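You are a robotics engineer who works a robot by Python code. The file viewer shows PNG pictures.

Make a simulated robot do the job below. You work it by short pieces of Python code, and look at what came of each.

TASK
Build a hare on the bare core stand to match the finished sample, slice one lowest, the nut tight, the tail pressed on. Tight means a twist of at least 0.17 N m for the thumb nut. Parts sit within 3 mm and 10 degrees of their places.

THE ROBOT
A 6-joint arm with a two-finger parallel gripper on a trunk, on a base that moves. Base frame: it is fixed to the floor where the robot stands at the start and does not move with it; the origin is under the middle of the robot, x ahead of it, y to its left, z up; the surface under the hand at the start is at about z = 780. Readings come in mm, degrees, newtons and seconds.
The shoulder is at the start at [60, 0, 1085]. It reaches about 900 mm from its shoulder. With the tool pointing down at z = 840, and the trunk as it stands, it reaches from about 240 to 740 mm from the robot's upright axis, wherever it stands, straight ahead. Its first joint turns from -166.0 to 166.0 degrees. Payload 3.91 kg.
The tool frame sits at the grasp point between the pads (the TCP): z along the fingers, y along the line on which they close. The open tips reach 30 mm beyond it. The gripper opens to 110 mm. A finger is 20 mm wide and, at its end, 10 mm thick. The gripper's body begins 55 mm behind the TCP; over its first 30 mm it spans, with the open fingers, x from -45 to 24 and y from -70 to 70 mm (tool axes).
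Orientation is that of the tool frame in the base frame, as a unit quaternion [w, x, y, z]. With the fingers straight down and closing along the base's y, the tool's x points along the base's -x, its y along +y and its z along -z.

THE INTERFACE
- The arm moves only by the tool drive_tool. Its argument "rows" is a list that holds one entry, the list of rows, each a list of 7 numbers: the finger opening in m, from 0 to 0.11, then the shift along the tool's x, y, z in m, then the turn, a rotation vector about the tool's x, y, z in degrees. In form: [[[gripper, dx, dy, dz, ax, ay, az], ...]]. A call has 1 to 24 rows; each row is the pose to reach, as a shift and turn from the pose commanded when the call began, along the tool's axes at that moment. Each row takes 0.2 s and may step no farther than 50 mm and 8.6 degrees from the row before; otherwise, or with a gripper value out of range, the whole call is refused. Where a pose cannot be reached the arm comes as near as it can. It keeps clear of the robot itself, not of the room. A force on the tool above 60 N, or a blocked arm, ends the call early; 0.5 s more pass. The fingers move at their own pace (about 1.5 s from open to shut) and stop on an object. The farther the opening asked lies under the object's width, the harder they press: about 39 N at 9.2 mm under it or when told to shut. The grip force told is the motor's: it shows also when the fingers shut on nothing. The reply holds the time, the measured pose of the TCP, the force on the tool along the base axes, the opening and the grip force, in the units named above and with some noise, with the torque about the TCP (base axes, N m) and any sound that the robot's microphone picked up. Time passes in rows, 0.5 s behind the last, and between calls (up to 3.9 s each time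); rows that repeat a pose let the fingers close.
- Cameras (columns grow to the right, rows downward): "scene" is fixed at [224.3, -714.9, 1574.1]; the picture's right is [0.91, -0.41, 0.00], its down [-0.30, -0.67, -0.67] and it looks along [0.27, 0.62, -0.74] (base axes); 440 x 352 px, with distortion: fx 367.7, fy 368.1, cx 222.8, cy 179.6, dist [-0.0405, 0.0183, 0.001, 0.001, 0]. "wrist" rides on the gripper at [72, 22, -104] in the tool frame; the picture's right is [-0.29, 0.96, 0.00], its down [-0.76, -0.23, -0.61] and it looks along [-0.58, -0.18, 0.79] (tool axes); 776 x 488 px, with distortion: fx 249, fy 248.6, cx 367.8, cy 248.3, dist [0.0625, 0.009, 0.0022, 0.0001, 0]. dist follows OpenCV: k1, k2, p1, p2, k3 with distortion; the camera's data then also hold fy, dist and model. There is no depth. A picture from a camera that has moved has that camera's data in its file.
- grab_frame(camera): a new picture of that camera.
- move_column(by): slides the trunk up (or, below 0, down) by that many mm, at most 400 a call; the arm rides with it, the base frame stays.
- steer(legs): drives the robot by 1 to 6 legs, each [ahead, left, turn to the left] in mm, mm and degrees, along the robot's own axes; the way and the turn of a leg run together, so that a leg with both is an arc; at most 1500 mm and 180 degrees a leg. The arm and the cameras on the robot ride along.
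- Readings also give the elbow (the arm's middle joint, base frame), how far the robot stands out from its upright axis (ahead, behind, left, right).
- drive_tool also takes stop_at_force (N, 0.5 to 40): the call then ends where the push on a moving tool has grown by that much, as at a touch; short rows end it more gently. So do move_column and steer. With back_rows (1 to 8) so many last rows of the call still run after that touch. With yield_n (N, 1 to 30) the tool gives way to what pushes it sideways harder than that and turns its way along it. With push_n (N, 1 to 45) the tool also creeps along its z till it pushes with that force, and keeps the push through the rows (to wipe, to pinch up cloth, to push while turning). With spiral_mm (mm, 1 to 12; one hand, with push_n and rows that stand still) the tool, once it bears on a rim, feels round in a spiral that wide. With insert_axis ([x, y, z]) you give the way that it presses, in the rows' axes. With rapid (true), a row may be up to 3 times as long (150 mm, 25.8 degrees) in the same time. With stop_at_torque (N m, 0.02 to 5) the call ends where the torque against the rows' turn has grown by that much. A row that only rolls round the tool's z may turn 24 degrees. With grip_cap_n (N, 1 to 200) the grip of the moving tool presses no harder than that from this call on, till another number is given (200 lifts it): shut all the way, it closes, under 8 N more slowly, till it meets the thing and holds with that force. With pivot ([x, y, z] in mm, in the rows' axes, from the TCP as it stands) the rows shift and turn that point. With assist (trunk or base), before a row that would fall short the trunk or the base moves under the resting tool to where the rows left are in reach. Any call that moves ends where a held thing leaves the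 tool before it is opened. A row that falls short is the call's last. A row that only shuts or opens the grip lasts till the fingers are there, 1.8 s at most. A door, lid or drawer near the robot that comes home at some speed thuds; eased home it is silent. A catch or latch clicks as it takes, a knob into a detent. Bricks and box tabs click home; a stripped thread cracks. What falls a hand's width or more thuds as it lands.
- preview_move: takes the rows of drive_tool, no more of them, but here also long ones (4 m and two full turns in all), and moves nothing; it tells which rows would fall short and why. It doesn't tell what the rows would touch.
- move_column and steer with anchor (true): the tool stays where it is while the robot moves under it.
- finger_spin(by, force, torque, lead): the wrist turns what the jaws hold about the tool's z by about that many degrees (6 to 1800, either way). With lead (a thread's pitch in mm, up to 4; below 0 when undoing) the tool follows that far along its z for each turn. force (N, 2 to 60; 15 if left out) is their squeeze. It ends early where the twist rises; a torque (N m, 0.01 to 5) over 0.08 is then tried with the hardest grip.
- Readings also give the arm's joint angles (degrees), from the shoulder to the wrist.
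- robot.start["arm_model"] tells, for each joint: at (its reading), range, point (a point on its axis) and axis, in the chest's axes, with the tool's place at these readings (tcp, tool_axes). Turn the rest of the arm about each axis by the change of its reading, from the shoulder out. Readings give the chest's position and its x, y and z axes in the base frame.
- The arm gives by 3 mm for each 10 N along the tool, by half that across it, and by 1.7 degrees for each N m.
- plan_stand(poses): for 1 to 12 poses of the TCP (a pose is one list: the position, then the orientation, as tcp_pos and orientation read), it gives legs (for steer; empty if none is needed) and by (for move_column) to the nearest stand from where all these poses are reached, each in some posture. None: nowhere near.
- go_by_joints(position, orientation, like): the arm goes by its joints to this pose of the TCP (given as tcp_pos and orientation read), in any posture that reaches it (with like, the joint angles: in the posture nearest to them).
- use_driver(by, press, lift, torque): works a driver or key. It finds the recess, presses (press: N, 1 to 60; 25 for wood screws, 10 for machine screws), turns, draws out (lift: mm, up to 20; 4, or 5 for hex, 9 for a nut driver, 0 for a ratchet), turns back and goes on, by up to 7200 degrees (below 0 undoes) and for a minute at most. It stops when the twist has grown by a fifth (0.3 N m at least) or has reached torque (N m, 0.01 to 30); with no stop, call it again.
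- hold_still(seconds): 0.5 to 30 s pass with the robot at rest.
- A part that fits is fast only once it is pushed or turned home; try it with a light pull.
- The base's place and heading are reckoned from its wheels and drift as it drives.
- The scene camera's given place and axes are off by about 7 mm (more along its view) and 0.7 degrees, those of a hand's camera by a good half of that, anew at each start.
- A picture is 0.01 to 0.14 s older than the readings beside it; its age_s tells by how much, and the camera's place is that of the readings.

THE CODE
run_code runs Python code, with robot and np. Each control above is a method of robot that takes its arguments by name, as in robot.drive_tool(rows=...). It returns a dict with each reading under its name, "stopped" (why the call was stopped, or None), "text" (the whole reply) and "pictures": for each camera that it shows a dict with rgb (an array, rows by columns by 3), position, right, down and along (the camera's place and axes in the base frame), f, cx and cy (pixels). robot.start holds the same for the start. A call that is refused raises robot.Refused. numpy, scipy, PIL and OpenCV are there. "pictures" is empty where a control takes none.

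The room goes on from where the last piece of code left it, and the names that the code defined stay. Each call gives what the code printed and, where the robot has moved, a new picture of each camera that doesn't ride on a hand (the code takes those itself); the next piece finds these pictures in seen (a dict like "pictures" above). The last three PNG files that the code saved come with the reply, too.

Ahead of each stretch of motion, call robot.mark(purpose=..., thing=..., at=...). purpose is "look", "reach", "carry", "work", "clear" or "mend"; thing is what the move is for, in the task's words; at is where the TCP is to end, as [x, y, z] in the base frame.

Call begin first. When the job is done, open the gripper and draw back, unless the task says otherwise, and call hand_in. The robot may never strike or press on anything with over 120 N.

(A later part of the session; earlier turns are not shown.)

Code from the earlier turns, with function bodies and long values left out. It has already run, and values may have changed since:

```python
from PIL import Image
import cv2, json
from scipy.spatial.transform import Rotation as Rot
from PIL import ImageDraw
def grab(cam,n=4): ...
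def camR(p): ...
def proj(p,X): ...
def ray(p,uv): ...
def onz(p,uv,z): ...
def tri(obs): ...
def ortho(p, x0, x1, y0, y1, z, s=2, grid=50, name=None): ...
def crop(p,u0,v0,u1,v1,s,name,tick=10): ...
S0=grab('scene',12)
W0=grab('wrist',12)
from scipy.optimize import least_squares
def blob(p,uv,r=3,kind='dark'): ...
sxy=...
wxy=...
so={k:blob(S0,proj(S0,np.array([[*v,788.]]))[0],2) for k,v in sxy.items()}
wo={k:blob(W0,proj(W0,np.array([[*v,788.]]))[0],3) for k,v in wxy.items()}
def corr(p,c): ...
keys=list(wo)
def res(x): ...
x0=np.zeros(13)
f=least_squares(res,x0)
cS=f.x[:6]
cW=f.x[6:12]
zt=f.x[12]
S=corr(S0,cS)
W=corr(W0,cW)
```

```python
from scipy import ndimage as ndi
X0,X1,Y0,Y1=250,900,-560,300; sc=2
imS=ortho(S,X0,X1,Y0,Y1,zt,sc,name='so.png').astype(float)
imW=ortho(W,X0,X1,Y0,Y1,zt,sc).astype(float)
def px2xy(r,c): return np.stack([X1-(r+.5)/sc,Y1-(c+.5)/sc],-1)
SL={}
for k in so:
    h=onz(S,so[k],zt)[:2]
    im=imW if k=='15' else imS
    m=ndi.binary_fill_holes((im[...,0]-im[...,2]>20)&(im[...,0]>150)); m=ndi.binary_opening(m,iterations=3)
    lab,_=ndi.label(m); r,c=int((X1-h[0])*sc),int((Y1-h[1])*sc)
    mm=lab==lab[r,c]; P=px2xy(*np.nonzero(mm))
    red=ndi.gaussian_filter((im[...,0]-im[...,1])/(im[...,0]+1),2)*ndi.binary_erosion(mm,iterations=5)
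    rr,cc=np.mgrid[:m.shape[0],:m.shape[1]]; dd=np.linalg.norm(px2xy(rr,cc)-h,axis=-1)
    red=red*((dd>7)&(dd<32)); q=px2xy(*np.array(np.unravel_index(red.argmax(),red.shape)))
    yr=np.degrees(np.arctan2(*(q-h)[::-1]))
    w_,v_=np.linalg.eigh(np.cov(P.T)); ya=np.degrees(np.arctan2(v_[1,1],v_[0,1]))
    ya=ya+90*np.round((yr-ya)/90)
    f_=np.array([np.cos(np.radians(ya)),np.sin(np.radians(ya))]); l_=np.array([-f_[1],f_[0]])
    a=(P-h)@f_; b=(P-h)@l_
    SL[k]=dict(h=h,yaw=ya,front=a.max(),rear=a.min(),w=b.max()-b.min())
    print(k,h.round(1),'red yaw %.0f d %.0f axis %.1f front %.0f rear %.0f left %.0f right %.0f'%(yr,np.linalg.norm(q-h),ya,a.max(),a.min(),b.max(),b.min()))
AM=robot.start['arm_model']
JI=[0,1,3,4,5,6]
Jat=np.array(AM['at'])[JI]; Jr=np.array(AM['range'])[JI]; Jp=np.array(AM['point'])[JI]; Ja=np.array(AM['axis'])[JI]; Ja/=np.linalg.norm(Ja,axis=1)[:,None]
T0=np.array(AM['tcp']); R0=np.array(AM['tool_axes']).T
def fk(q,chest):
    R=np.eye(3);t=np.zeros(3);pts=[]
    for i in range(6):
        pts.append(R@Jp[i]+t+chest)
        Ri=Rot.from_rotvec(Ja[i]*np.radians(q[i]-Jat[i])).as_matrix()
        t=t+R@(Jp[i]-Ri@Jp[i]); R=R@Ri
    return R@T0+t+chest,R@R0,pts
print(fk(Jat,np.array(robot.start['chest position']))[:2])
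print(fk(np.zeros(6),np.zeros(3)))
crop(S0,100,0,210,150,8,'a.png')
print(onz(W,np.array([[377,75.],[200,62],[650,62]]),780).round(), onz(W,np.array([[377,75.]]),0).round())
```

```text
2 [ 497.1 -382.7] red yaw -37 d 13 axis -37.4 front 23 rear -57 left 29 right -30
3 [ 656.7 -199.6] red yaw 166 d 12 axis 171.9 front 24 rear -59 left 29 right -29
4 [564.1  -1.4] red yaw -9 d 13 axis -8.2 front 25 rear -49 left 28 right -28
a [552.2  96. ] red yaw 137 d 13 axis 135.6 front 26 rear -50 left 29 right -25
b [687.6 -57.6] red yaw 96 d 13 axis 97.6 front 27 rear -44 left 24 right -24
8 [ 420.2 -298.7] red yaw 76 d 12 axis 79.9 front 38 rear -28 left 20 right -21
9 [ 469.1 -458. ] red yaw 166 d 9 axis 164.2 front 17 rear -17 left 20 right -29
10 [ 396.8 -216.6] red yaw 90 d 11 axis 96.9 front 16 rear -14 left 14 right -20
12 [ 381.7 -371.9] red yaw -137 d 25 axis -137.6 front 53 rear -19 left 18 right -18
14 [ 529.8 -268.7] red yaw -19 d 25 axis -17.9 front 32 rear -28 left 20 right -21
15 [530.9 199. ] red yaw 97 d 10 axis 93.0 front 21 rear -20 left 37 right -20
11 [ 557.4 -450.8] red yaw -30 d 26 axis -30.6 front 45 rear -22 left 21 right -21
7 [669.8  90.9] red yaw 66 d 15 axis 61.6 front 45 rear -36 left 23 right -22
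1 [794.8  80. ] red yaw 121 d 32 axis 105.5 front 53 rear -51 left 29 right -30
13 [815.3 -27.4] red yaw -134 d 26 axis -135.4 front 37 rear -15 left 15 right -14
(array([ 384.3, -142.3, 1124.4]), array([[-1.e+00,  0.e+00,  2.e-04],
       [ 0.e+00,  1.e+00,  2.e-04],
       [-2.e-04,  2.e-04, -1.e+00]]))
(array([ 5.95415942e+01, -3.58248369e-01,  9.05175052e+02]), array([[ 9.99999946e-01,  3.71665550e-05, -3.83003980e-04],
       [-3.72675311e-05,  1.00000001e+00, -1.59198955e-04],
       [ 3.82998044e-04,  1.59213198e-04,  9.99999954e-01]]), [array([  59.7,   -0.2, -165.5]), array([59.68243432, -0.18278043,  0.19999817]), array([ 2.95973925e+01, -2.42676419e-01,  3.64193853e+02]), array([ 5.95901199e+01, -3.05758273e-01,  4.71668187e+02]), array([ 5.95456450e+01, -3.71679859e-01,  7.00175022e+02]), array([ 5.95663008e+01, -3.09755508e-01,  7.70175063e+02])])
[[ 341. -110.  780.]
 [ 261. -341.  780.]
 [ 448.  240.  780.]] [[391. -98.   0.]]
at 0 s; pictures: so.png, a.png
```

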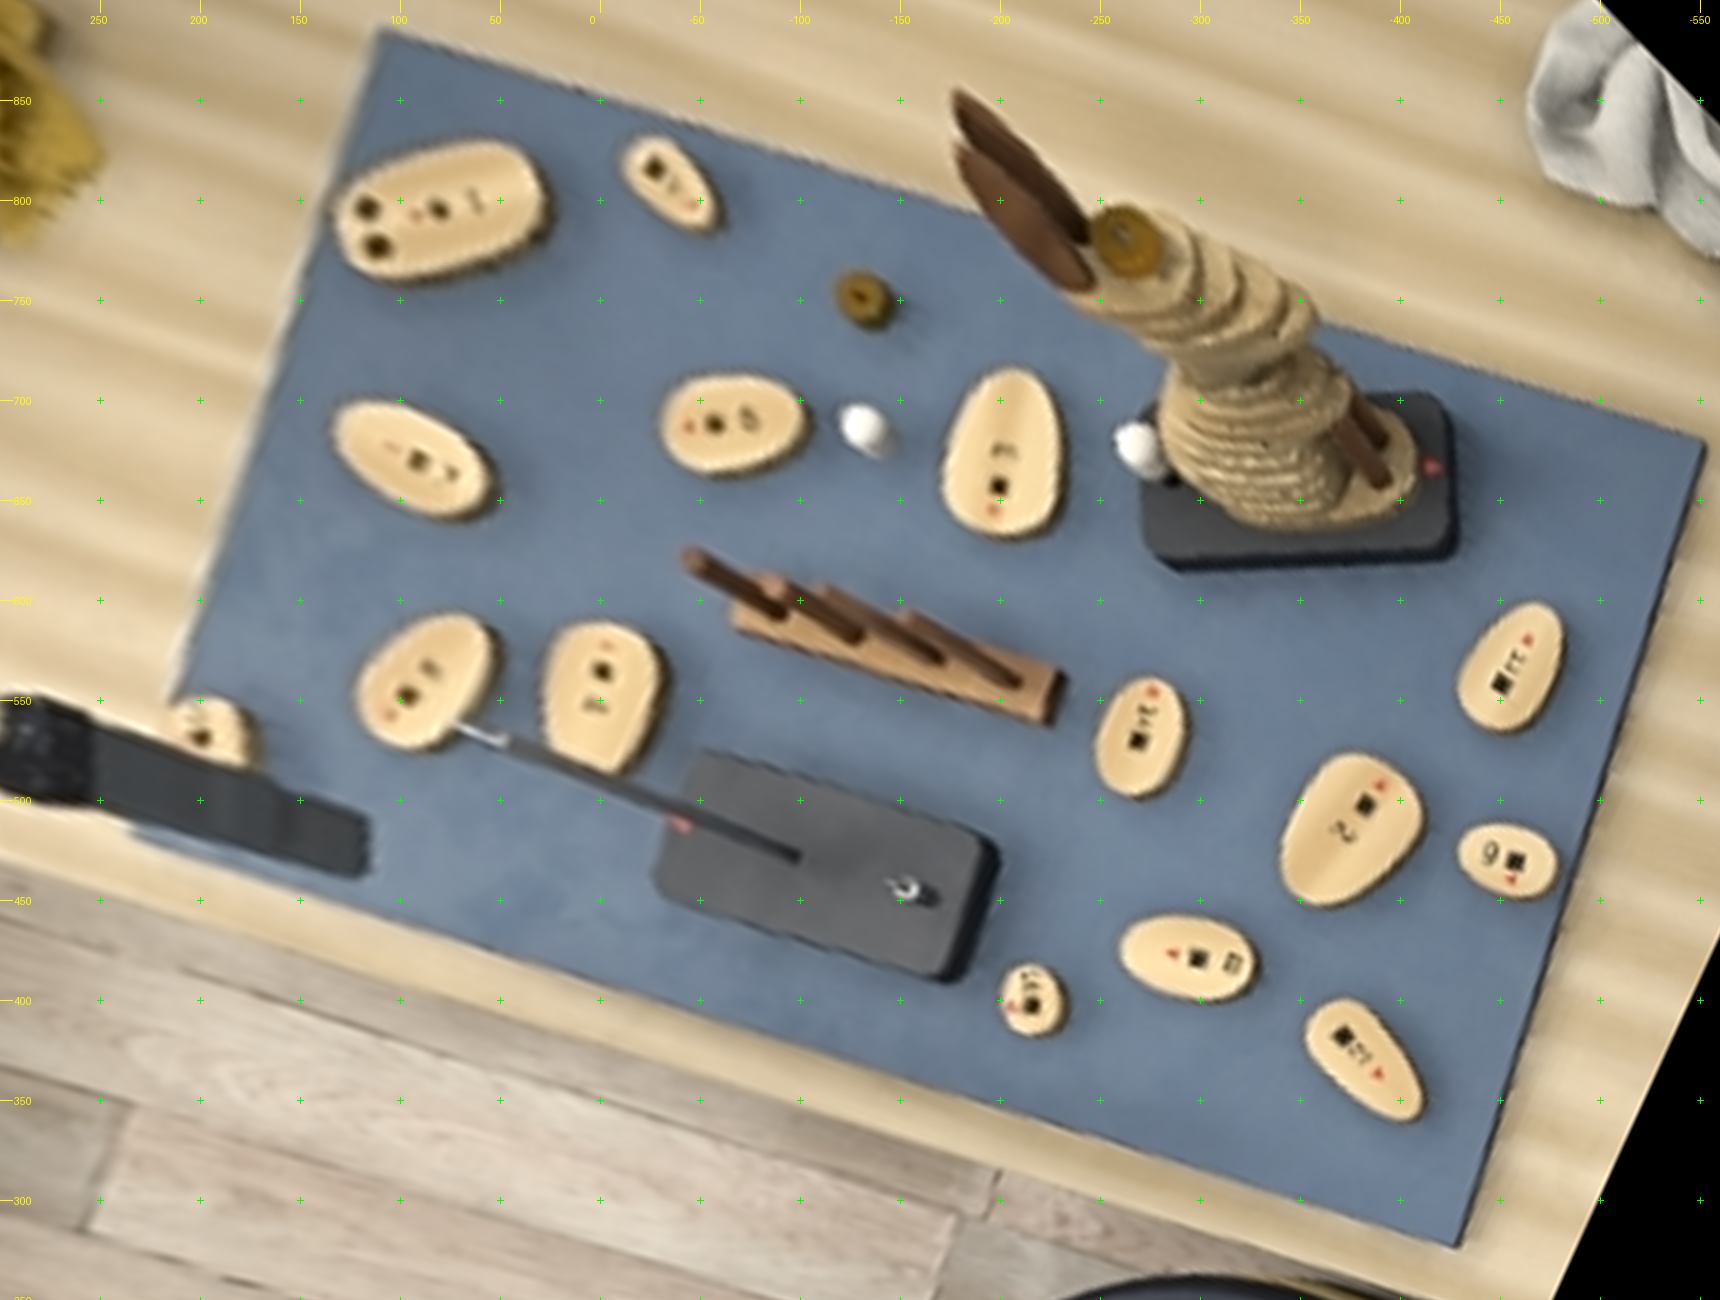

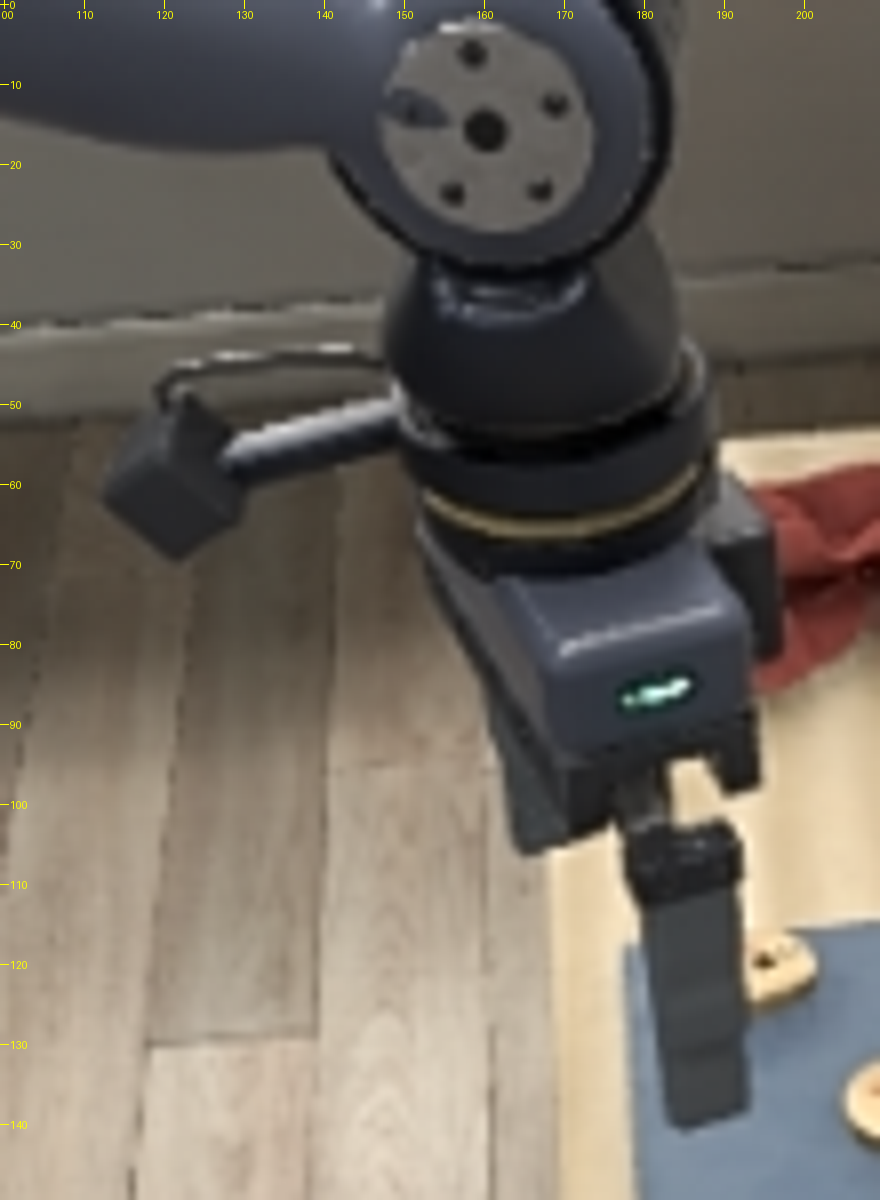

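```python
def Rpt(psi,th):
    p,t=np.radians([psi,th])
    z=np.array([np.sin(t)*np.cos(p),np.sin(t)*np.sin(p),-np.cos(t)]); x=np.array([np.cos(t)*np.cos(p),np.cos(t)*np.sin(p),np.sin(t)])
    return np.stack([x,np.cross(z,x),z],1)
def wrap(a): return (a+180)%360-180
def Ry(a): return Rot.from_euler('y',a,degrees=True).as_matrix()
def Rz(a): return Rot.from_euler('z',a,degrees=True).as_matrix()
L1=np.hypot(30,364);a1=np.degrees(np.arctan2(-30,364));L2=np.hypot(30,336);a2=np.degrees(np.arctan2(30,336))
def ik(P,R,sh):
    w=P-205*R[:,2]-sh; r=np.hypot(w[0],w[1]); az=np.degrees(np.arctan2(w[1],w[0])); D=np.hypot(r,w[2])
    c=(D*D-L1*L1-L2*L2)/(2*L1*L2)
    if abs(c)>1: return None
    e=np.degrees(np.arccos(c)); b=np.degrees(np.arctan2(r,w[2]))-np.degrees(np.arctan2(L2*np.sin(np.radians(e)),L1+L2*np.cos(np.radians(e))))
    q2=b-a1; q3=e+a1-a2
    M=(Rz(az)@Ry(q2+q3)).T@R
    a,b_,c_=Rot.from_matrix(M).as_euler('ZYZ',degrees=True)
    return [np.array([-az,q2,q3,a,b_,c_]),np.array([-az,q2,q3,wrap(a+180),-b_,wrap(c_+180)])]
print(ik(np.array([385.8,-142.8,1124.1]),Rpt(180,0),np.array([60,0,1085])))
q=ik(np.array([485.8,-142.8,900]),Rpt(73,45),np.array([60,0,1085]))[0];print(q,fk(q,np.array([0,0,1085]))[:2],Rpt(73,45))
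def boxpts(lo,hi,st=8):
    g=[np.linspace(l,h,max(2,int(np.ceil((h-l)/st))+1)) for l,h in zip(lo,hi)]
    P=np.stack(np.meshgrid(*g),-1).reshape(-1,3)
    return P[((P==np.array(lo))|(P==np.array(hi))).any(1)]
def cylpts(r,z0,z1):
    a=np.linspace(0,2*np.pi,24,endpoint=False)
    return np.array([[r*np.cos(t),r*np.sin(t),z] for t in a for z in np.linspace(z0,z1,8)])
cR=np.array([[-0.29,0.96,0],[-0.76,-0.23,-0.61],[-0.58,-0.18,0.79]])
HB=np.concatenate([boxpts([-24,-70,-100],[24,70,-55]),boxpts([-45,-35,-110],[-24,35,-55]),cylpts(36,-170,-100),cylpts(55,-245,-170),np.array([72,22,-104])+boxpts([-14,-14,-28],[14,14,2])@cR,np.linspace([30,9,-125],[80,24,-115],8)])
def handpts(op): return np.concatenate([HB,boxpts([-10,op/2,-55],[10,op/2+14,30],5),boxpts([-10,-op/2-14,-55],[10,-op/2,30],5)])
OBS={'post':(469.6,-102.2,5,972),'stud':(447.8,-170.8,7,830),'leg1':(593.4,-91.4,6,853),'leg2':(581.4,-129.4,6,853),'ear1':(569.5,-168.3,10,875),'ear2':(557.3,-206.1,10,875),'stail':(656,-290,11,846),'sbody':(659,-345,42,890),'shead':(660,-370,45,960),'sears':(660,-338,22,1025),'tail':(685,-134,10,812)}
def clear(P,R,op,skip=()):
    H=handpts(op)@R.T+P; best=(1e9,'')
    for n,(x,y,r,z) in OBS.items():
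        if n in skip: continue
        dr=np.hypot(H[:,0]-x,H[:,1]-y)-r; dz=H[:,2]-z
        d=np.where((dr>0)&(dz>0),np.hypot(dr,dz),np.maximum(dr,dz)).min()
        if d<best[0]: best=(round(d),n)
    return best
SL['5']=SL['a'];SL['6']=SL['b']
SL['9']['yaw']=74;SL['10']['yaw']=7;SL['15']['yaw']=3
def tcp_for(c,R,th):
    lx=-10*np.sign(th) if abs(th)>1 else 0
    return np.array(c)-R@np.array([lx,0,30])
for base in [(70,0),(90,60),(60,-40)]:
  sh=np.array([60+base[0],base[1],1085+40]);print('base',base)
  for k in range(1,10):
    s_=SL[str(k)];th=45 if k<3 else 40 if k==3 else 32
    for d in (0,180):
        R=Rpt(s_['yaw']+d,th);P=tcp_for([*s_['h'],789],R,th);q=ik(P,R,sh)
        print(k,d,None if q is None else q[0].round(),clear(P,R,85))
  for d in (0,180):
    for z in (807,985):
        R=Rpt(73+d,45);P=tcp_for([469.6,-102.2,z],R,45);q=ik(P,R,sh);print('stand',d,z,q[0].round(),clear(P,R,75))
```

```text
[array([ 2.36681135e+01,  1.10062705e+01,  9.45356827e+01,  1.59027734e-15,
        7.44580468e+01, -2.36681135e+01]), array([  23.66811352,   11.00627049,   94.53568269, -180.        ,
        -74.45804682,  156.33188648])]
[36.27805068 54.72877689 84.69711724 46.32644205 67.34082901 41.70636954] (array([ 485.52167731, -142.90410275,  900.3233391 ]), array([[ 2.06591660e-01,  9.56295271e-01,  2.06928167e-01],
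       [ 6.76131540e-01, -2.92402728e-01,  6.76274249e-01],
       [ 7.07224198e-01,  1.98012229e-04, -7.06989359e-01]])) [[ 2.06738015e-01  9.56304756e-01  2.06738015e-01]
 [ 6.76209578e-01 -2.92371705e-01  6.76209578e-01]
 [ 7.07106781e-01  2.77555756e-17 -7.07106781e-01]]
base (70, 0)
1 0 None (124, 'tail')
1 180 [-21.  96.  16. -46.  78. -71.] (185, 'tail')
2 0 [ 50.  67.  99. 163.  32.   6.] (74, 'sbody')
2 180 None (-1, 'shead')
3 0 None (2, 'tail')
3 180 [ 25.  67.  91. 145.  19.  20.] (-9, 'ear1')
4 0 [  -3.   60.  111. -166.   24.   -4.] (32, 'leg1')
4 180 [ 2. 73. 63.  3. 75.  4.] (12, 'leg1')
5 0 [-2. 69. 74. 26. 62. 29.] (90, 'leg1')
5 180 [-28.  62. 100. -78.  31. -35.] (146, 'leg1')
6 0 [17. 79. 49. 31. 70. 50.] (29, 'leg1')
6 180 [ -6.  73.  64. -43.  51. -61.] (36, 'leg1')
7 0 [ 1. 68. 79. 61. 33. 65.] (94, 'leg1')
7 180 [-18.  83.  39. -22.  83. -36.] (175, 'leg1')
8 0 [57. 68. 77. 24. 61. 26.] (106, 'ear2')
8 180 [ 31.  61. 104. -86.  30. -29.] (27, 'post')
9 0 [62. 87. 30. 22. 87. 38.] (113, 'shead')
9 180 [ 43.  69.  74. -56.  35. -70.] (61, 'shead')
stand 0 807 [41. 64. 98. 53. 54. 20.] (14, 'stud')
stand 0 985 [ 41.  37. 103.  44.  69.  39.] (35, 'post')
stand 180 807 [ -7.  64.  98. -53.  54. -20.] (18, 'post')
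stand 180 985 [ -7.  37. 103. -43.  69. -39.] (35, 'post')
base (90, 60)
1 0 None (124, 'tail')
1 180 [-16.  87.  36. -50.  68. -65.] (185, 'tail')
2 0 [ 57.  68.  92. 148.  27.  14.] (74, 'sbody')
2 180 None (-1, 'shead')
3 0 None (2, 'tail')
3 180 [ 33.  67.  88. 128.  20.  31.] (-9, 'ear1')
4 0 [  9.  60. 114. 180.  27.   0.] (32, 'leg1')
4 180 [ 8. 72. 67. -0. 73. -0.] (12, 'leg1')
5 0 [ 5. 68. 78. 22. 61. 23.] (90, 'leg1')
5 180 [-20.  61. 108. -97.  29. -22.] (146, 'leg1')
6 0 [23. 79. 48. 29. 72. 46.] (29, 'leg1')
6 180 [  0.  71.  70. -48.  45. -62.] (36, 'leg1')
7 0 [ 9. 67. 82. 60. 35. 58.] (94, 'leg1')
7 180 [-13.  78.  51. -24.  74. -37.] (175, 'leg1')
8 0 [62. 72. 67. 20. 69. 26.] (106, 'ear2')
8 180 [ 40.  62. 101. -90.  27. -35.] (27, 'post')
9 0 None (113, 'shead')
9 180 [ 49.  72.  66. -52.  34. -81.] (61, 'shead')
stand 0 807 [49. 66. 93. 44. 59. 22.] (14, 'stud')
stand 0 985 [49. 40. 97. 38. 75. 37.] (35, 'post')
stand 180 807 [  2.  64. 102. -62.  50. -18.] (18, 'post')
stand 180 985 [  2.  35. 107. -49.  64. -41.] (35, 'post')
base (60, -40)
1 0 None (124, 'tail')
1 180 None (185, 'tail')
2 0 [ 44.  66. 103. 171.  35.   2.] (74, 'sbody')
2 180 [ 41.  97.  14.  -3. 114.  -4.] (-1, 'shead')
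3 0 None (2, 'tail')
3 180 [ 19.  66.  92. 157.  19.  13.] (-9, 'ear1')
4 0 [ -10.   61.  109. -155.   22.   -8.] (32, 'leg1')
4 180 [-2. 74. 60.  6. 77.  8.] (12, 'leg1')
5 0 [-6. 70. 71. 27. 63. 33.] (90, 'leg1')
5 180 [-32.  63.  94. -68.  34. -42.] (146, 'leg1')
6 0 [13. 79. 49. 32. 68. 53.] (29, 'leg1')
6 180 [-10.  75.  60. -41.  55. -61.] (36, 'leg1')
7 0 [-3. 69. 77. 60. 31. 70.] (94, 'leg1')
7 180 [-21.  87.  30. -20.  89. -35.] (175, 'leg1')
8 0 [53. 66. 83. 28. 57. 26.] (106, 'ear2')
8 180 [ 24.  61. 106. -82.  31. -25.] (27, 'post')
9 0 [59. 82. 42. 23. 80. 38.] (113, 'shead')
9 180 [ 39.  68.  78. -58.  35. -64.] (61, 'shead')
stand 0 807 [ 35.  64. 101.  59.  51.  18.] (14, 'stud')
stand 0 985 [ 35.  35. 106.  48.  65.  41.] (35, 'post')
stand 180 807 [-13.  65.  95. -47.  57. -21.] (18, 'post')
stand 180 985 [-13.  39.  99. -40.  73. -37.] (35, 'post')
at 0 s; pictures: none, as the robot has not moved
```

```python
for base in [(85,25),(85,45)]:
  sh=np.array([60+base[0],base[1],1085]);print('base',base)
  for k,d,th,off in [(1,180,42,10),(2,0,40,8),(3,0,28,12),(3,0,25,15),(4,180,32,0),(4,0,30,8),(5,180,32,0),(5,0,30,5),(6,180,32,0),(6,0,30,5),(7,0,32,0),(8,0,32,0),(9,0,0,0),(9,180,30,0),(10,180,0,0),(11,180,0,0),(12,0,0,0),(13,0,0,0),(14,180,0,0),(15,180,0,0)]:
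    s_=SL[str(k)];R=Rpt(s_['yaw']+d,th);u=Rpt(s_['yaw']+d,0)[:,0]
    P=tcp_for(np.array([*s_['h'],789])-off*u,R,th);q=ik(P,R,sh);c1=clear(P,R,85)
    R=Rpt(73+d,th);u=Rpt(73+d,0)[:,0];P=tcp_for(np.array([469.6,-102.2,797+10*k])-off*u,R,th);q2=ik(P,R,sh)
    print(k,d,th,None if q is None else q[0].round(),c1,'|',q2[0].round(),clear(P,R,70))
ps=[robot.grab_frame(camera='wrist')['pictures']['wrist'] for _ in range(6)]
print([p['position'].tolist() for p in ps]);print([p['along'].tolist() for p in ps])
```

```text
base (85, 25)
1 180 42 [-19.  84.  34. -45.  72. -68.] (192, 'tail') | [ -4.  56. 104. -52.  52. -24.] (20, 'post')
2 0 40 [ 54.  59. 100. 148.  20.  17.] (80, 'sbody') | [ 44.  54. 101.  44.  55.  27.] (13, 'post')
3 0 28 [ 21.  86.  23.  -6.  98. -12.] (2, 'tail') | [ 39.  48. 105.  38.  45.  37.] (12, 'post')
3 0 25 [ 21.  84.  28.  -6.  93. -12.] (2, 'tail') | [ 38.  47. 106.  36.  43.  39.] (12, 'post')
4 180 32 [ 5. 67. 69.  2. 76.  3.] (12, 'leg1') | [  3.  46. 108. -47.  45. -36.] (11, 'post')
4 0 30 [   2.   52.  117. -170.   19.   -4.] (37, 'leg1') | [ 39.  47. 105.  39.  48.  36.] (16, 'post')
5 180 32 [-25.  54. 107. -79.  30. -37.] (146, 'leg1') | [  3.  45. 109. -46.  46. -38.] (11, 'post')
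5 0 30 [ 1. 62. 80. 23. 62. 28.] (90, 'leg1') | [ 39.  45. 106.  38.  48.  37.] (13, 'post')
6 180 32 [ -4.  66.  71. -44.  50. -63.] (36, 'leg1') | [  3.  43. 109. -45.  47. -39.] (11, 'post')
6 0 30 [19. 73. 54. 28. 71. 49.] (30, 'leg1') | [ 39.  44. 106.  38.  50.  39.] (13, 'post')
7 0 32 [ 4. 61. 84. 58. 35. 65.] (94, 'leg1') | [ 39.  43. 106.  38.  52.  38.] (11, 'post')
8 0 32 [60. 64. 76. 22. 67. 27.] (106, 'ear2') | [ 39.  41. 106.  38.  53.  39.] (11, 'post')
9 0 0 [56. 69. 58.  0. 54. 50.] (78, 'shead') | [ 21.  32. 110.   0.  37.  86.] (0, 'post')
9 180 30 [ 47.  65.  73. -48.  35. -82.] (63, 'shead') | [  4.  37. 109. -40.  49. -45.] (10, 'post')
10 180 0 [ 44.  49. 110.   0.  21. -51.] (39, 'stud') | [ 21.  31. 110.   0.  39. -94.] (10, 'post')
11 180 0 [ 49.  76.  42.  -0.  63. -18.] (12, 'shead') | [ 21.  29. 110.   0.  41. -94.] (20, 'post')
12 0 0 [  59.   56.   87.    0.   37. -102.] (155, 'stud') | [ 21.  28. 110.   0.  42.  86.] (30, 'post')
13 0 0 [  4.  84.  22.  -0.  73. -49.] (124, 'tail') | [ 21.  27. 109.  -0.  44.  86.] (30, 'post')
14 180 0 [ 37.  58.  82.   0.  39. -19.] (-1, 'ear2') | [ 21.  25. 109.   0.  46. -94.] (30, 'post')
15 180 0 [-24.  53.  95.   0.  31.  21.] (220, 'leg1') | [ 21.  24. 108.   0.  48. -94.] (30, 'post')
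base (85, 45)
1 180 42 [-17.  83.  36. -45.  70. -68.] (192, 'tail') | [ -1.  56. 104. -55.  51. -25.] (20, 'post')
2 0 40 [ 55.  60.  96. 141.  18.  23.] (80, 'sbody') | [46. 55. 98. 42. 57. 28.] (13, 'post')
3 0 28 [ 23.  88.  18.  -7. 101. -14.] (2, 'tail') | [ 41.  49. 103.  36.  47.  37.] (12, 'post')
3 0 25 [ 23.  85.  24.  -6.  95. -14.] (2, 'tail') | [ 40.  48. 104.  34.  45.  39.] (12, 'post')
4 180 32 [ 7. 67. 68.  1. 76.  1.] (12, 'leg1') | [  6.  46. 108. -49.  44. -38.] (11, 'post')
4 0 30 [   6.   52.  117. -176.   19.   -2.] (37, 'leg1') | [ 42.  48. 103.  37.  50.  36.] (16, 'post')
5 180 32 [-22.  54. 108. -83.  29. -35.] (146, 'leg1') | [  6.  45. 108. -48.  45. -39.] (11, 'post')
5 0 30 [ 3. 62. 80. 22. 63. 27.] (90, 'leg1') | [ 41.  46. 103.  36.  50.  37.] (13, 'post')
6 180 32 [ -1.  66.  71. -45.  49. -64.] (36, 'leg1') | [  6.  43. 108. -46.  46. -41.] (11, 'post')
6 0 30 [21. 74. 52. 27. 72. 49.] (30, 'leg1') | [ 41.  45. 103.  36.  52.  38.] (13, 'post')
7 0 32 [ 7. 61. 84. 56. 36. 64.] (94, 'leg1') | [ 42.  44. 103.  37.  54.  38.] (11, 'post')
8 0 32 [61. 66. 72. 21. 70. 27.] (106, 'ear2') | [ 42.  42. 103.  36.  55.  39.] (11, 'post')
9 0 0 [57. 71. 52.  0. 57. 49.] (78, 'shead') | [ 24.  33. 109.   0.  38.  83.] (0, 'post')
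9 180 30 [ 48.  66.  70. -46.  36. -86.] (63, 'shead') | [  7.  38. 109. -42.  48. -47.] (10, 'post')
10 180 0 [ 46.  49. 107.   0.  23. -53.] (39, 'stud') | [ 24.  32. 109.   0.  39. -97.] (10, 'post')
11 180 0 [ 50.  78.  36.   0.  66. -20.] (12, 'shead') | [ 24.  30. 109.   0.  41. -97.] (20, 'post')
12 0 0 [  60.   58.   83.    0.   39. -103.] (155, 'stud') | [ 24.  29. 108.   0.  43.  83.] (30, 'post')
13 0 0 [  6.  85.  21.   0.  74. -51.] (124, 'tail') | [ 24.  27. 108.   0.  45.  83.] (30, 'post')
14 180 0 [ 39.  59.  79.  -0.  41. -21.] (-1, 'ear2') | [ 24.  26. 107.   0.  47. -97.] (30, 'post')
15 180 0 [-22.  53.  97.  -0.  30.  19.] (220, 'leg1') | [ 24.  25. 107.   0.  48. -97.] (30, 'post')
[[313.4, -118.3, 1228.3], [313.4, -118.3, 1228.3], [313.4, -118.3, 1228.3], [313.4, -118.3, 1228.3], [313.4, -118.3, 1228.3], [313.4, -118.3, 1228.3]]
[[0.5814, -0.1781, -0.7938], [0.5814, -0.1781, -0.7938], [0.5814, -0.1781, -0.7938], [0.5814, -0.1781, -0.7938], [0.5814, -0.1781, -0.7938], [0.5814, -0.1781, -0.7938]]
at 0 s; pictures: none, as the robot has not moved
```

```python
def q2R(q): return Rot.from_quat([q[1],q[2],q[3],q[0]]).as_matrix()
# nominal hand-camera mount, from the start readings
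Rt0=q2R(robot.start['orientation']); print(camR(W0)@Rt0,(W0['position']-robot.start['tcp_pos'])@Rt0)
robot.mark(purpose='reach',thing='slice one',at=[474,-123,1124])
r=robot.steer(legs=[[88,20,0]]); print(r['text'])
W1=grab('wrist',6);S1=grab('scene',6)
Rt=q2R(r['orientation']);print(camR(W1)@Rt,(W1['position']-r['tcp_pos'])@Rt)
Image.fromarray(W1['rgb']).resize((1552,976),Image.LANCZOS).save('w.png')
```

```text
[[-2.89902253e-01  9.57055861e-01  8.73638308e-04]
 [-7.59928900e-01 -2.29635340e-01 -6.08091833e-01]
 [-5.81777235e-01 -1.76951096e-01  7.93866210e-01]] [  72.44885515   24.35515114 -104.2       ]
time_s: 1.4
tcp_pos: [471.1, -121.8, 1124.6]
orientation: [-0.001, 0.0, 1.0, 0.0]
ft_force: [0.2, 0.8, -0.9]
moment: [0.01, 0.04, -0.01]
opening: 110.1
finger_force: 0.0
joint angles: [23.8, 10.8, 0.0, 94.8, 0.0, 74.5, -23.8]
elbow: [181.4, 3.3, 1444.6]
trunk travel left (down, up): [-525.0, 65.0]
robot x, y, heading: [87.9, 20.4, 0.0]
stands out: [436.0, 296.0, 296.0, 296.0]
chest position: [87.3, 20.2, 1084.8]
chest axes: [[1.0, 0.001, -0.0004], [-0.001, 1.0, -0.0002], [0.0004, 0.0002, 1.0]]
[[-0.28875746  0.95740105  0.00153769]
 [-0.75965116 -0.22813688 -0.6090022 ]
 [-0.58270854 -0.17702203  0.79316704]] [  72.00725619   23.2        -103.55619274]
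at 1 s; pictures: scene, w.png
```

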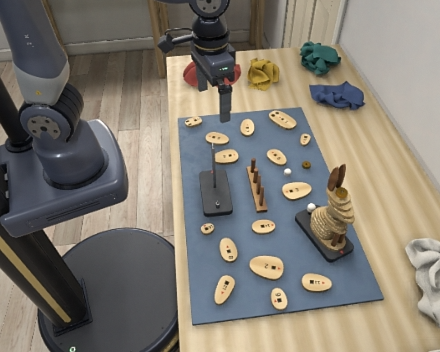

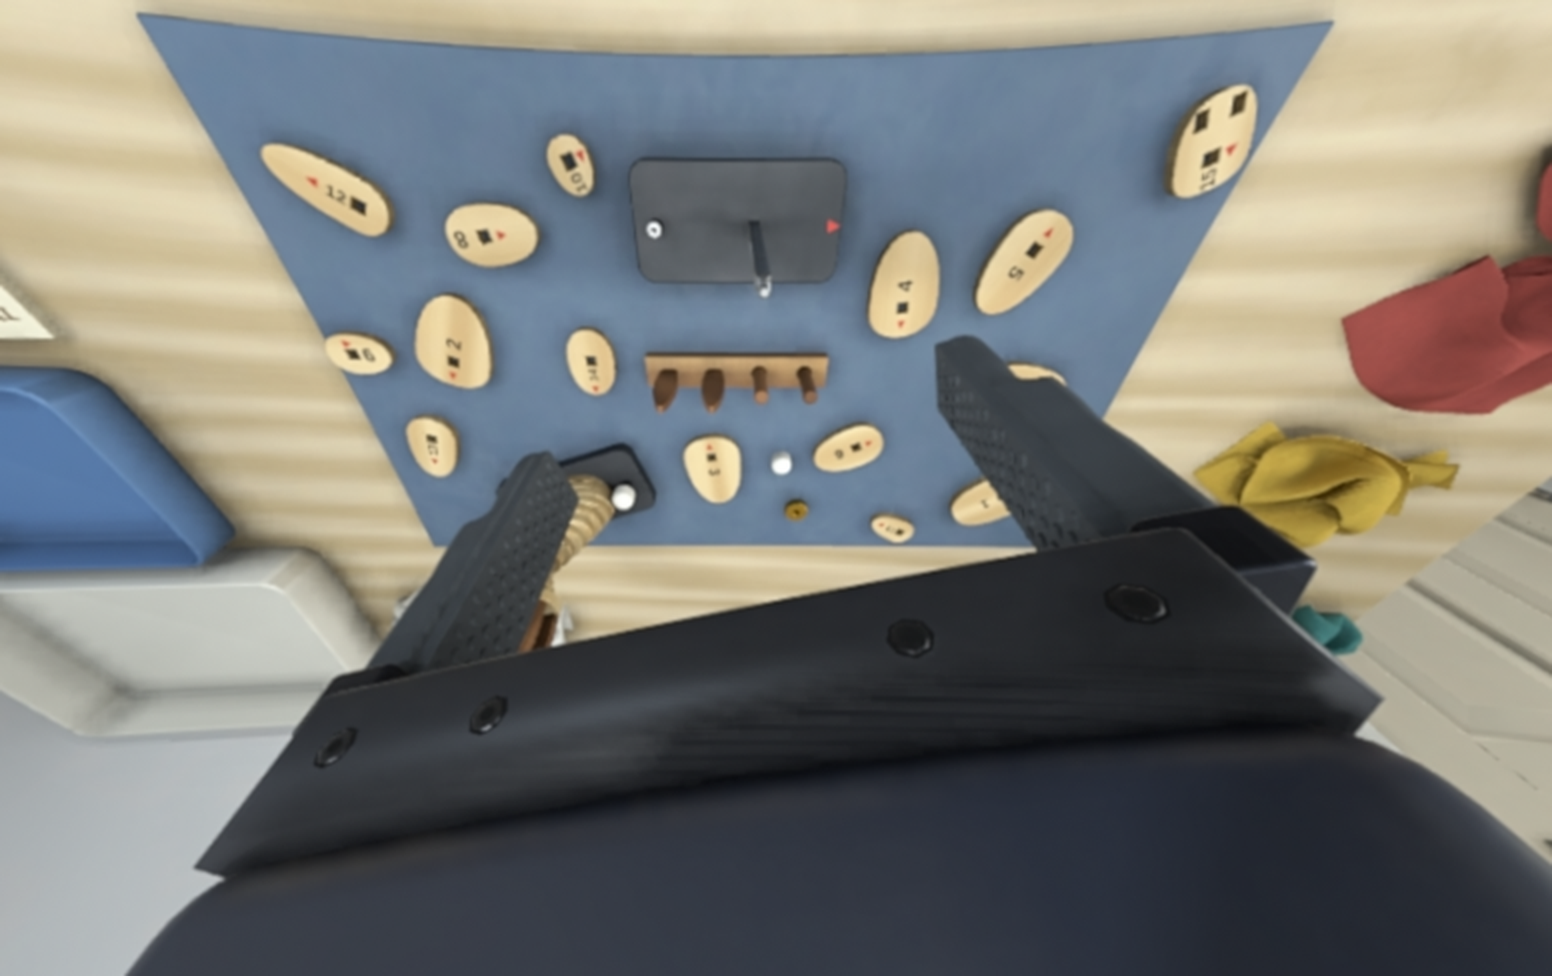

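```python
print(W1['position'],W1['position']-W0['position'],camR(W1),camR(W0))
W1c=corr(W1,cW)
ims=[]
for k in ['9','10','15','4','5','6','2','3','12','14','11','8']:
    h=SL[k]['h'];ims.append(ortho(W1c,h[0]-60,h[0]+60,h[1]-60,h[1]+60,zt,3))
Image.fromarray(np.vstack([np.hstack(ims[i*4:i*4+4]) for i in range(3)])).save('a.png')
print(robot.preview_move(rows=[[[0.11,0,0,0.01,0,0,0]]]))
```

```text
[ 399.3  -98.6 1228.3] [8.59000000e+01 1.97000000e+01 2.27373675e-13] [[ 0.28875381  0.95740105 -0.0021152 ]
 [ 0.76086765 -0.22813688  0.60748168]
 [ 0.58112104 -0.17702203 -0.79433087]] [[ 2.91815783e-01  9.56474143e-01 -8.73638308e-04]
 [ 7.59468110e-01 -2.31154737e-01  6.08091833e-01]
 [ 5.81422169e-01 -1.78114295e-01 -7.93866210e-01]]
{'stopped': None, 'text': 'every row is in reach', 'every row is in reach': '', 'pictures': {}}
at 1 s; pictures: scene, a.png
```

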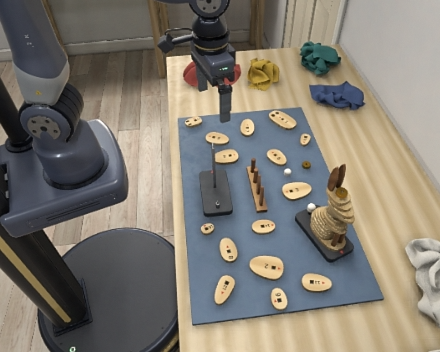

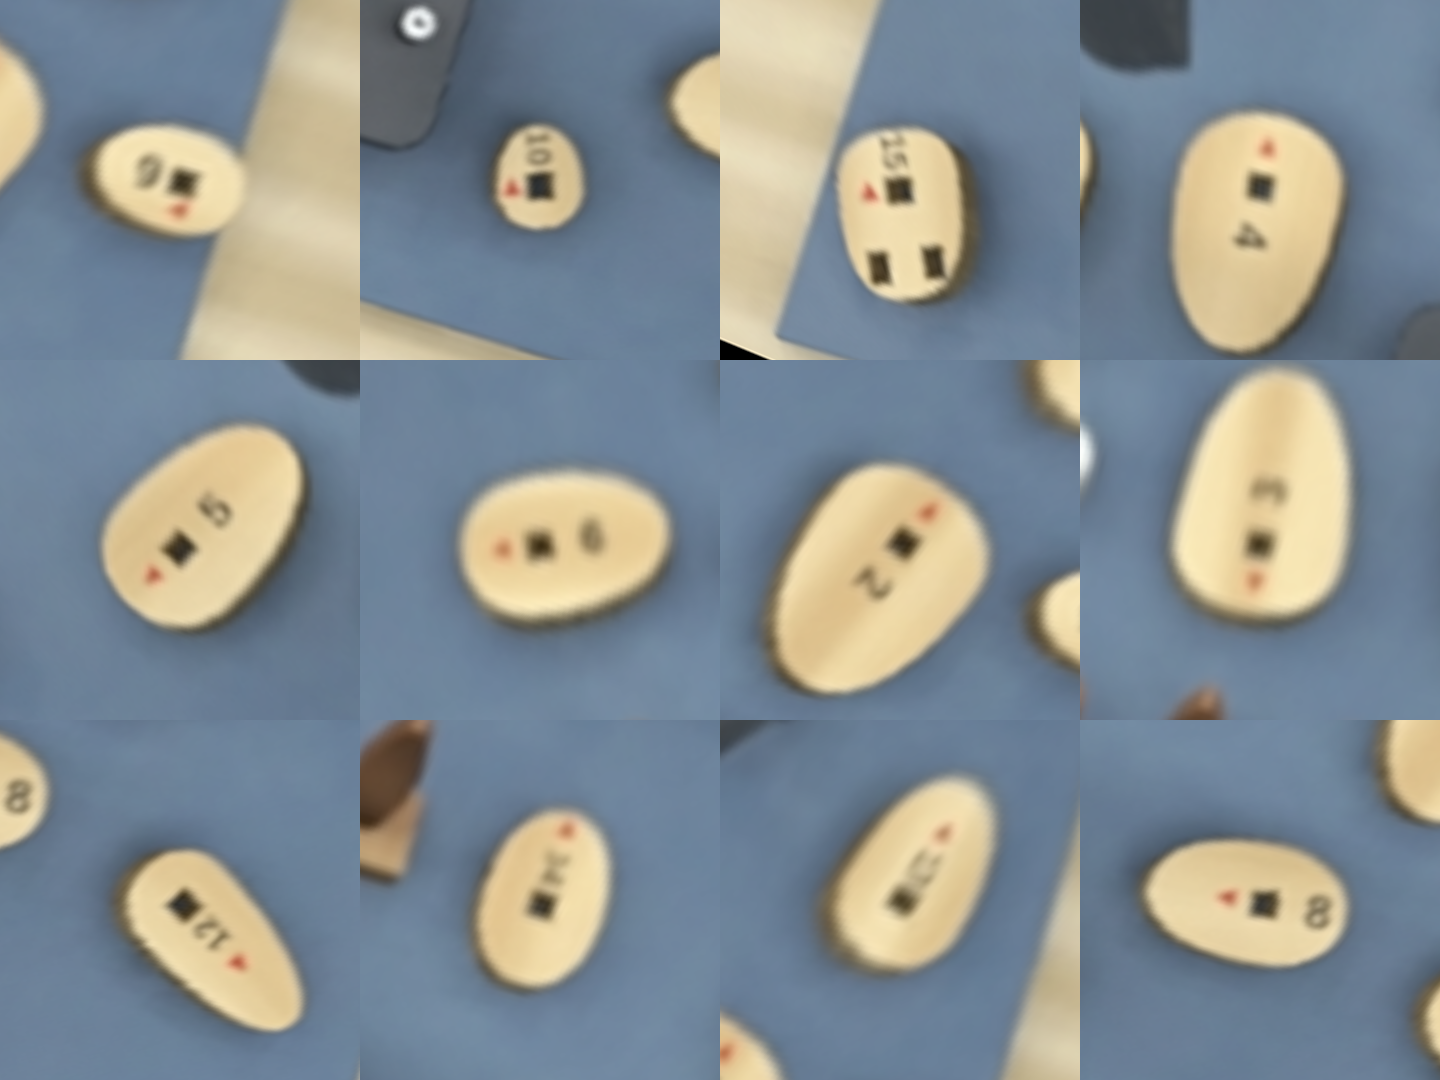

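```python
from scipy.interpolate import PchipInterpolator
MP=np.array([72.,22.,-104.]); _a=np.arctan2(22,72); _t=np.radians(37.46)
MR=np.array([[-np.sin(_a),np.cos(_a),0],[-np.cos(_t)*np.cos(_a),-np.cos(_t)*np.sin(_a),-np.sin(_t)],[-np.sin(_t)*np.cos(_a),-np.sin(_t)*np.sin(_a),np.cos(_t)]])
def toolof(p):
    R=camR(p).T@MR; return p['position']-R@MP,R
def now(): return toolof(robot.grab_frame(camera='wrist')['pictures']['wrist'])
def pt_of(R):
    psi=np.degrees(np.arctan2(R[0,1],-R[1,1]))%360
    u=np.array([np.cos(np.radians(psi)),np.sin(np.radians(psi)),0])
    return psi,np.degrees(np.arctan2(R[:,2]@u,-R[2,2]))
LOG=[];SH=np.array([146.,20,1085]);OP=110.
def plan(wps,vmax=42,wmax=7.8,minrows=3,start=None):
    P0,R0_=start or now(); ps,th=pt_of(R0_); E0=Rot.from_matrix(Rpt(ps,th).T@R0_).as_rotvec()
    K=np.array([[*P0,ps,th]]+[[*w[0],w[1],w[2]] for w in wps],float)
    d=[max(np.linalg.norm(b[:3]-a[:3])/vmax,np.hypot(*(b[3:]-a[3:]))/wmax,1e-3) for a,b in zip(K,K[1:])]
    s=np.r_[0,np.cumsum(d)]; F=PchipInterpolator(s,K) if len(K)>2 else (lambda t:K[0]+np.outer(t/s[-1],K[1]-K[0]))
    t=np.linspace(0,s[-1],600);Q=F(t);dq=np.diff(Q,axis=0)
    c=np.r_[0,np.cumsum(np.maximum(np.linalg.norm(dq[:,:3],axis=1)/vmax,np.hypot(dq[:,3],dq[:,4])/wmax)+1e-9)]
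    n=max(minrows,int(np.ceil(c[-1])))
    while True:
        v=np.array([min(1,(i+.7)/2.5,(n-i-.5)/3) for i in range(n)])
        if v.sum()>=c[-1]: break
        n+=1
    u=np.cumsum(v)/v.sum(); Q=F(np.interp(u*c[-1],c,t))
    return (P0,R0_),[(q[:3],Rpt(q[3],q[4])@Rot.from_rotvec(E0*(1-a)).as_matrix()) for q,a in zip(Q,u)]
def torows(st,poses,ops):
    return [[float(o)/1000,*map(float,(P-st[0])@st[1]/1000),*map(float,np.degrees(Rot.from_matrix(st[1].T@R).as_rotvec()))] for (P,R),o in zip(poses,ops)]
def show(r):
    P,R=now(); LOG.append((r,P,R))
    print('t',r['time_s'],'stop',r['stopped'],'| P',P.round(1),'psi,th',np.round(pt_of(R),2),'roll %.2f'%np.degrees(R[2,1]),'| tcp',r['tcp_pos'],'F',r['ft_force'],'M',r['moment'],'op',r['opening'],r['finger_force'])
    std=('time_s','tcp_pos','orientation','ft_force','moment','opening','finger_force','joint angles','elbow','trunk travel','robot x','stands out','chest')
    for l in r['text'].split('\n'):
        if not l.startswith(std): print('   >',l)
    return r
def check(poses,op,skip=()):
    cl=min(clear(P,R,op,skip) for P,R in poses); qs=[ik(P,R,SH) for P,R in poses]
    if any(q is None for q in qs): print('IK FAIL');return False,cl
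    qs=np.array([q[0] for q in qs]); ok=(qs>Jr[:,0]).all() and (qs<Jr[:,1]).all()
    print('rows',len(poses),'clear',cl,'qmin',qs.min(0).round(),'qmax',qs.max(0).round(),'dq',np.abs(np.diff(qs,axis=0)).max().round() if len(qs)>1 else 0)
    return ok,cl
def move(wps,op=None,op_from=0,minclear=5,skip=(),dry=False,vmax=42,wmax=7.8,minrows=3,tail=[],**kw):
    global OP
    st,poses=plan(wps,vmax,wmax,minrows); op=OP if op is None else op
    ops=[OP if i<op_from else op for i in range(len(poses))]
    ok,cl=check(poses,max(op,OP) if max(op,OP)>1 else 60,skip)
    for o in tail: poses.append(poses[-1]); ops.append(o)
    if dry: return
    assert ok and cl[0]>=minclear
    while poses:
        n=len(poses); m=n if n<=24 else (n+1)//2 if n<=48 else 24
        r=robot.drive_tool(rows=[torows(st,poses[:m],ops[:m])],**kw); OP=ops[m-1]
        st=poses[m-1]; poses=poses[m:]; ops=ops[m:]
        if r['stopped']: break
    return show(r)
VIEWS={'W1':W1}
def snap(n,save=True,k=6):
    p=grab('wrist',k); VIEWS[n]=p
    if save: Image.fromarray(p['rgb']).resize((1552,976),Image.LANCZOS).save('w.png')
    return p
print(toolof(W0)[0],toolof(W1)[0],pt_of(toolof(W1)[1]))
robot.mark(purpose='reach',thing='slice one',at=[788,105,815])
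r=move([([610,-20,985],232,21)],op=85)
snap('W2');
```

```text
[ 385.36828349 -140.35218935 1124.28910098] [ 471.22474707 -120.52254757 1124.23159621] (np.float64(180.20744114376177), np.float64(0.08540141991482186))
rows 10 clear (94, 'post') qmin [ -2.  12.  75. -17.  74. -44.] qmax [ 22.  44.  94.  -0.  75. -24.] dq 5.0
t 4.6 stop None | P [610.6 -22.1 988.1] psi,th [231.97  20.9 ] roll 0.13 | tcp [610.0, -23.1, 985.0] F [0.0, -0.1, 0.0] M [0.0, -0.01, -0.02] op 85.1 0.1
   > joints allow a turn about the tool's z of: [210.0, -120.0]
at 5 s; pictures: scene, w.png
```

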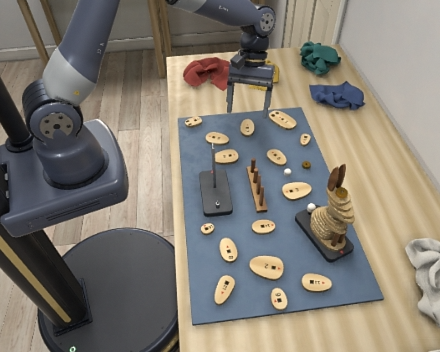

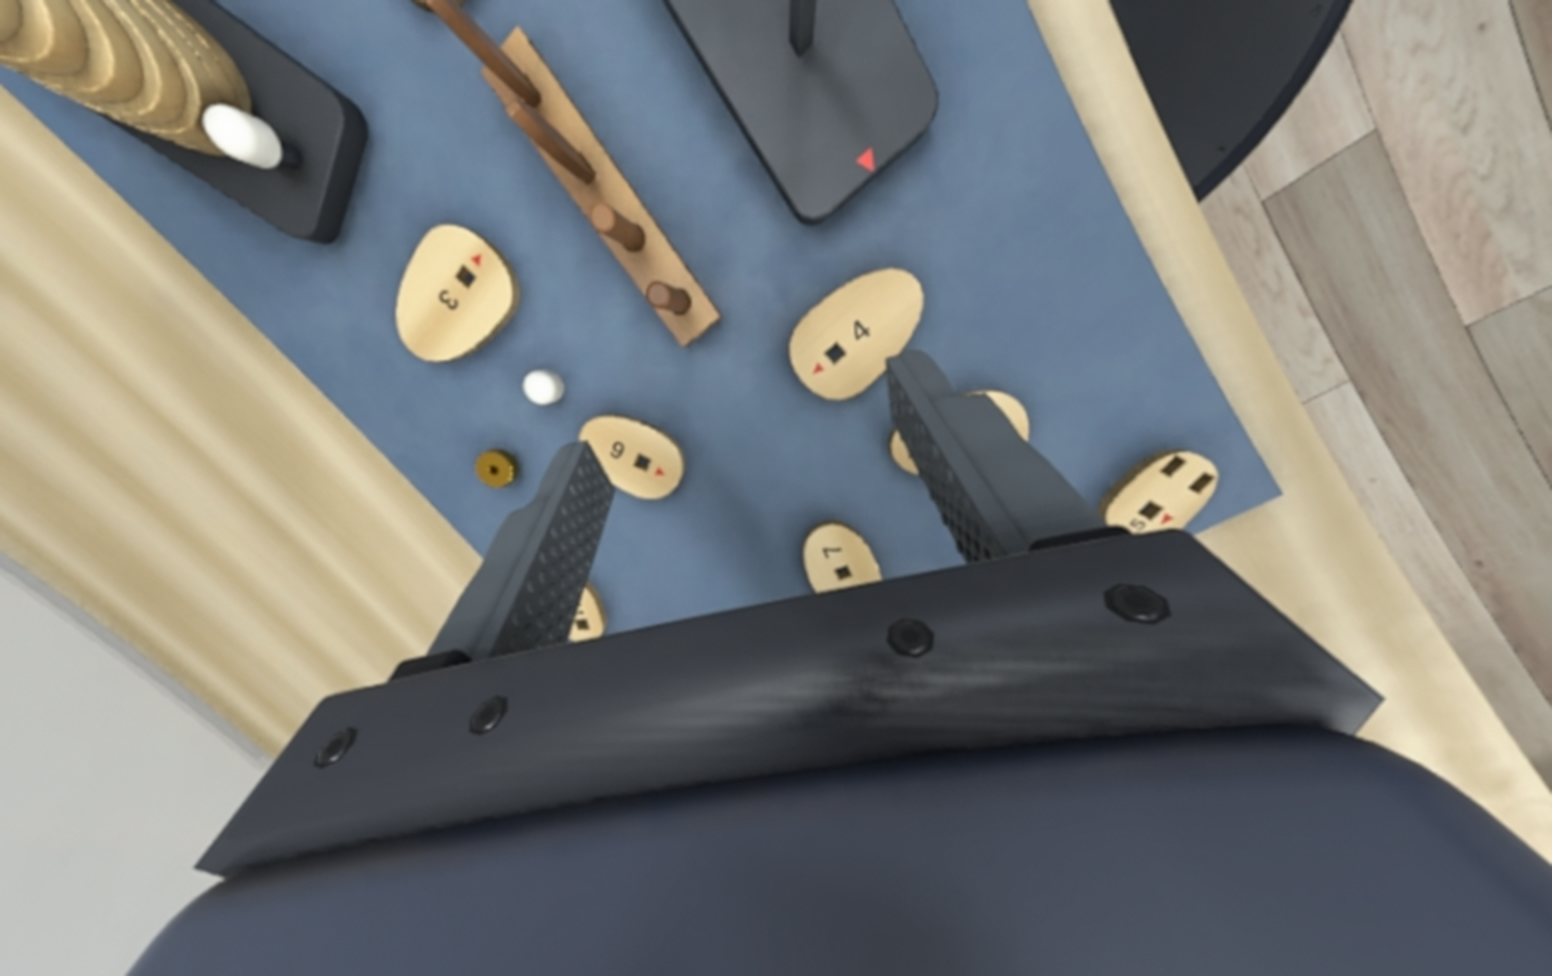

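```python
CMD=(np.array([610.2,-21.7,985.6]),Rpt(231.95,20.95))
def reading(r):
    Pc,Rc=now(); Rr=q2R(r['orientation'])
    return (Pc+np.array(r['tcp_pos']))/2, Rc@Rot.from_rotvec(Rot.from_matrix(Rc.T@Rr).as_rotvec()/2).as_matrix(),Pc
def show(r):
    P,R,Pc=reading(r); LOG.append(dict(r=r,P=P,R=R,cmd=CMD))
    print('t',r['time_s'],'stop',r['stopped'],'| cmd',CMD[0].round(1),np.round(pt_of(CMD[1]),1),'| cam-cmd',(Pc-CMD[0]).round(1),'tcp-cmd',(np.array(r['tcp_pos'])-CMD[0]).round(1),'rot',np.degrees(Rot.from_matrix(R@CMD[1].T).as_rotvec()).round(2),'| F',r['ft_force'],'M',r['moment'],'op',r['opening'],r['finger_force'],'chest z',r['chest position'][2])
    std=('time_s','tcp_pos','orientation','ft_force','moment','opening','finger_force','joint angles','elbow','trunk travel','robot x','stands out','chest','joints allow')
    for l in r['text'].split('\n'):
        if not l.startswith(std): print('   >',l)
    return r
def run(poses,ops,**kw):
    global OP,CMD
    while poses:
        n=len(poses); m=n if n<=24 else (n+1)//2 if n<=48 else 24
        r=robot.drive_tool(rows=[torows(CMD,poses[:m],ops[:m])],**kw); OP=ops[m-1]
        CMD=poses[m-1]; poses=poses[m:]; ops=ops[m:]
        if r['stopped']:
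            CMD=reading(r)[:2]; break
    return show(r)
def move(wps,op=None,op_from=0,minclear=5,skip=(),dry=False,vmax=42,wmax=7.8,minrows=3,tail=[],**kw):
    st,poses=plan(wps,vmax,wmax,minrows,start=CMD); op=OP if op is None else op
    ops=[OP if i<op_from else op for i in range(len(poses))]
    ok,cl=check(poses,max(op,OP,LOG[-1]['r']['opening']),skip)
    for o in tail: poses.append(poses[-1]); ops.append(o)
    if dry: return
    assert ok and cl[0]>=minclear
    return run(poses,ops,**kw)
LOG=[dict(r=r)]
def snap(n,save=True,k=6):
    p=grab('wrist',k); p['cmd']=CMD; p['op']=LOG[-1]['r']['opening']; p['tcp']=np.array(LOG[-1]['r']['tcp_pos']); VIEWS[n]=p
    if save: Image.fromarray(p['rgb']).resize((1552,976),Image.LANCZOS).save('w.png')
    return p
VIEWS['W2']['cmd']=CMD
def U(psi): return np.array([np.cos(np.radians(psi)),np.sin(np.radians(psi)),0])
R=Rpt(285.5,42);P=tcp_for(np.array([794.8,80,789+55])-6*U(285.5),R,42);print(P)
r=move([(P,285.5,42)])
snap('W3');
```

```text
[789.81801661  97.96445175 872.98565083]
rows 10 clear (116, 'leg1') qmin [-19.  45.  37. -44.  74. -71.] qmax [ -3.  78.  74. -17.  78. -45.] dq 5.0
t 7.1 stop None | cmd [789.8  98.  873. ] [285.5  42. ] | cam-cmd [0.5 1.2 2.9] tcp-cmd [0.2 0.1 0.1] rot [-0.17  0.16 -0.08] | F [0.3, 0.0, -0.4] M [-0.02, 0.02, -0.01] op 85.1 0.2 chest z 1084.4
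at 7 s; pictures: scene, w.png
```

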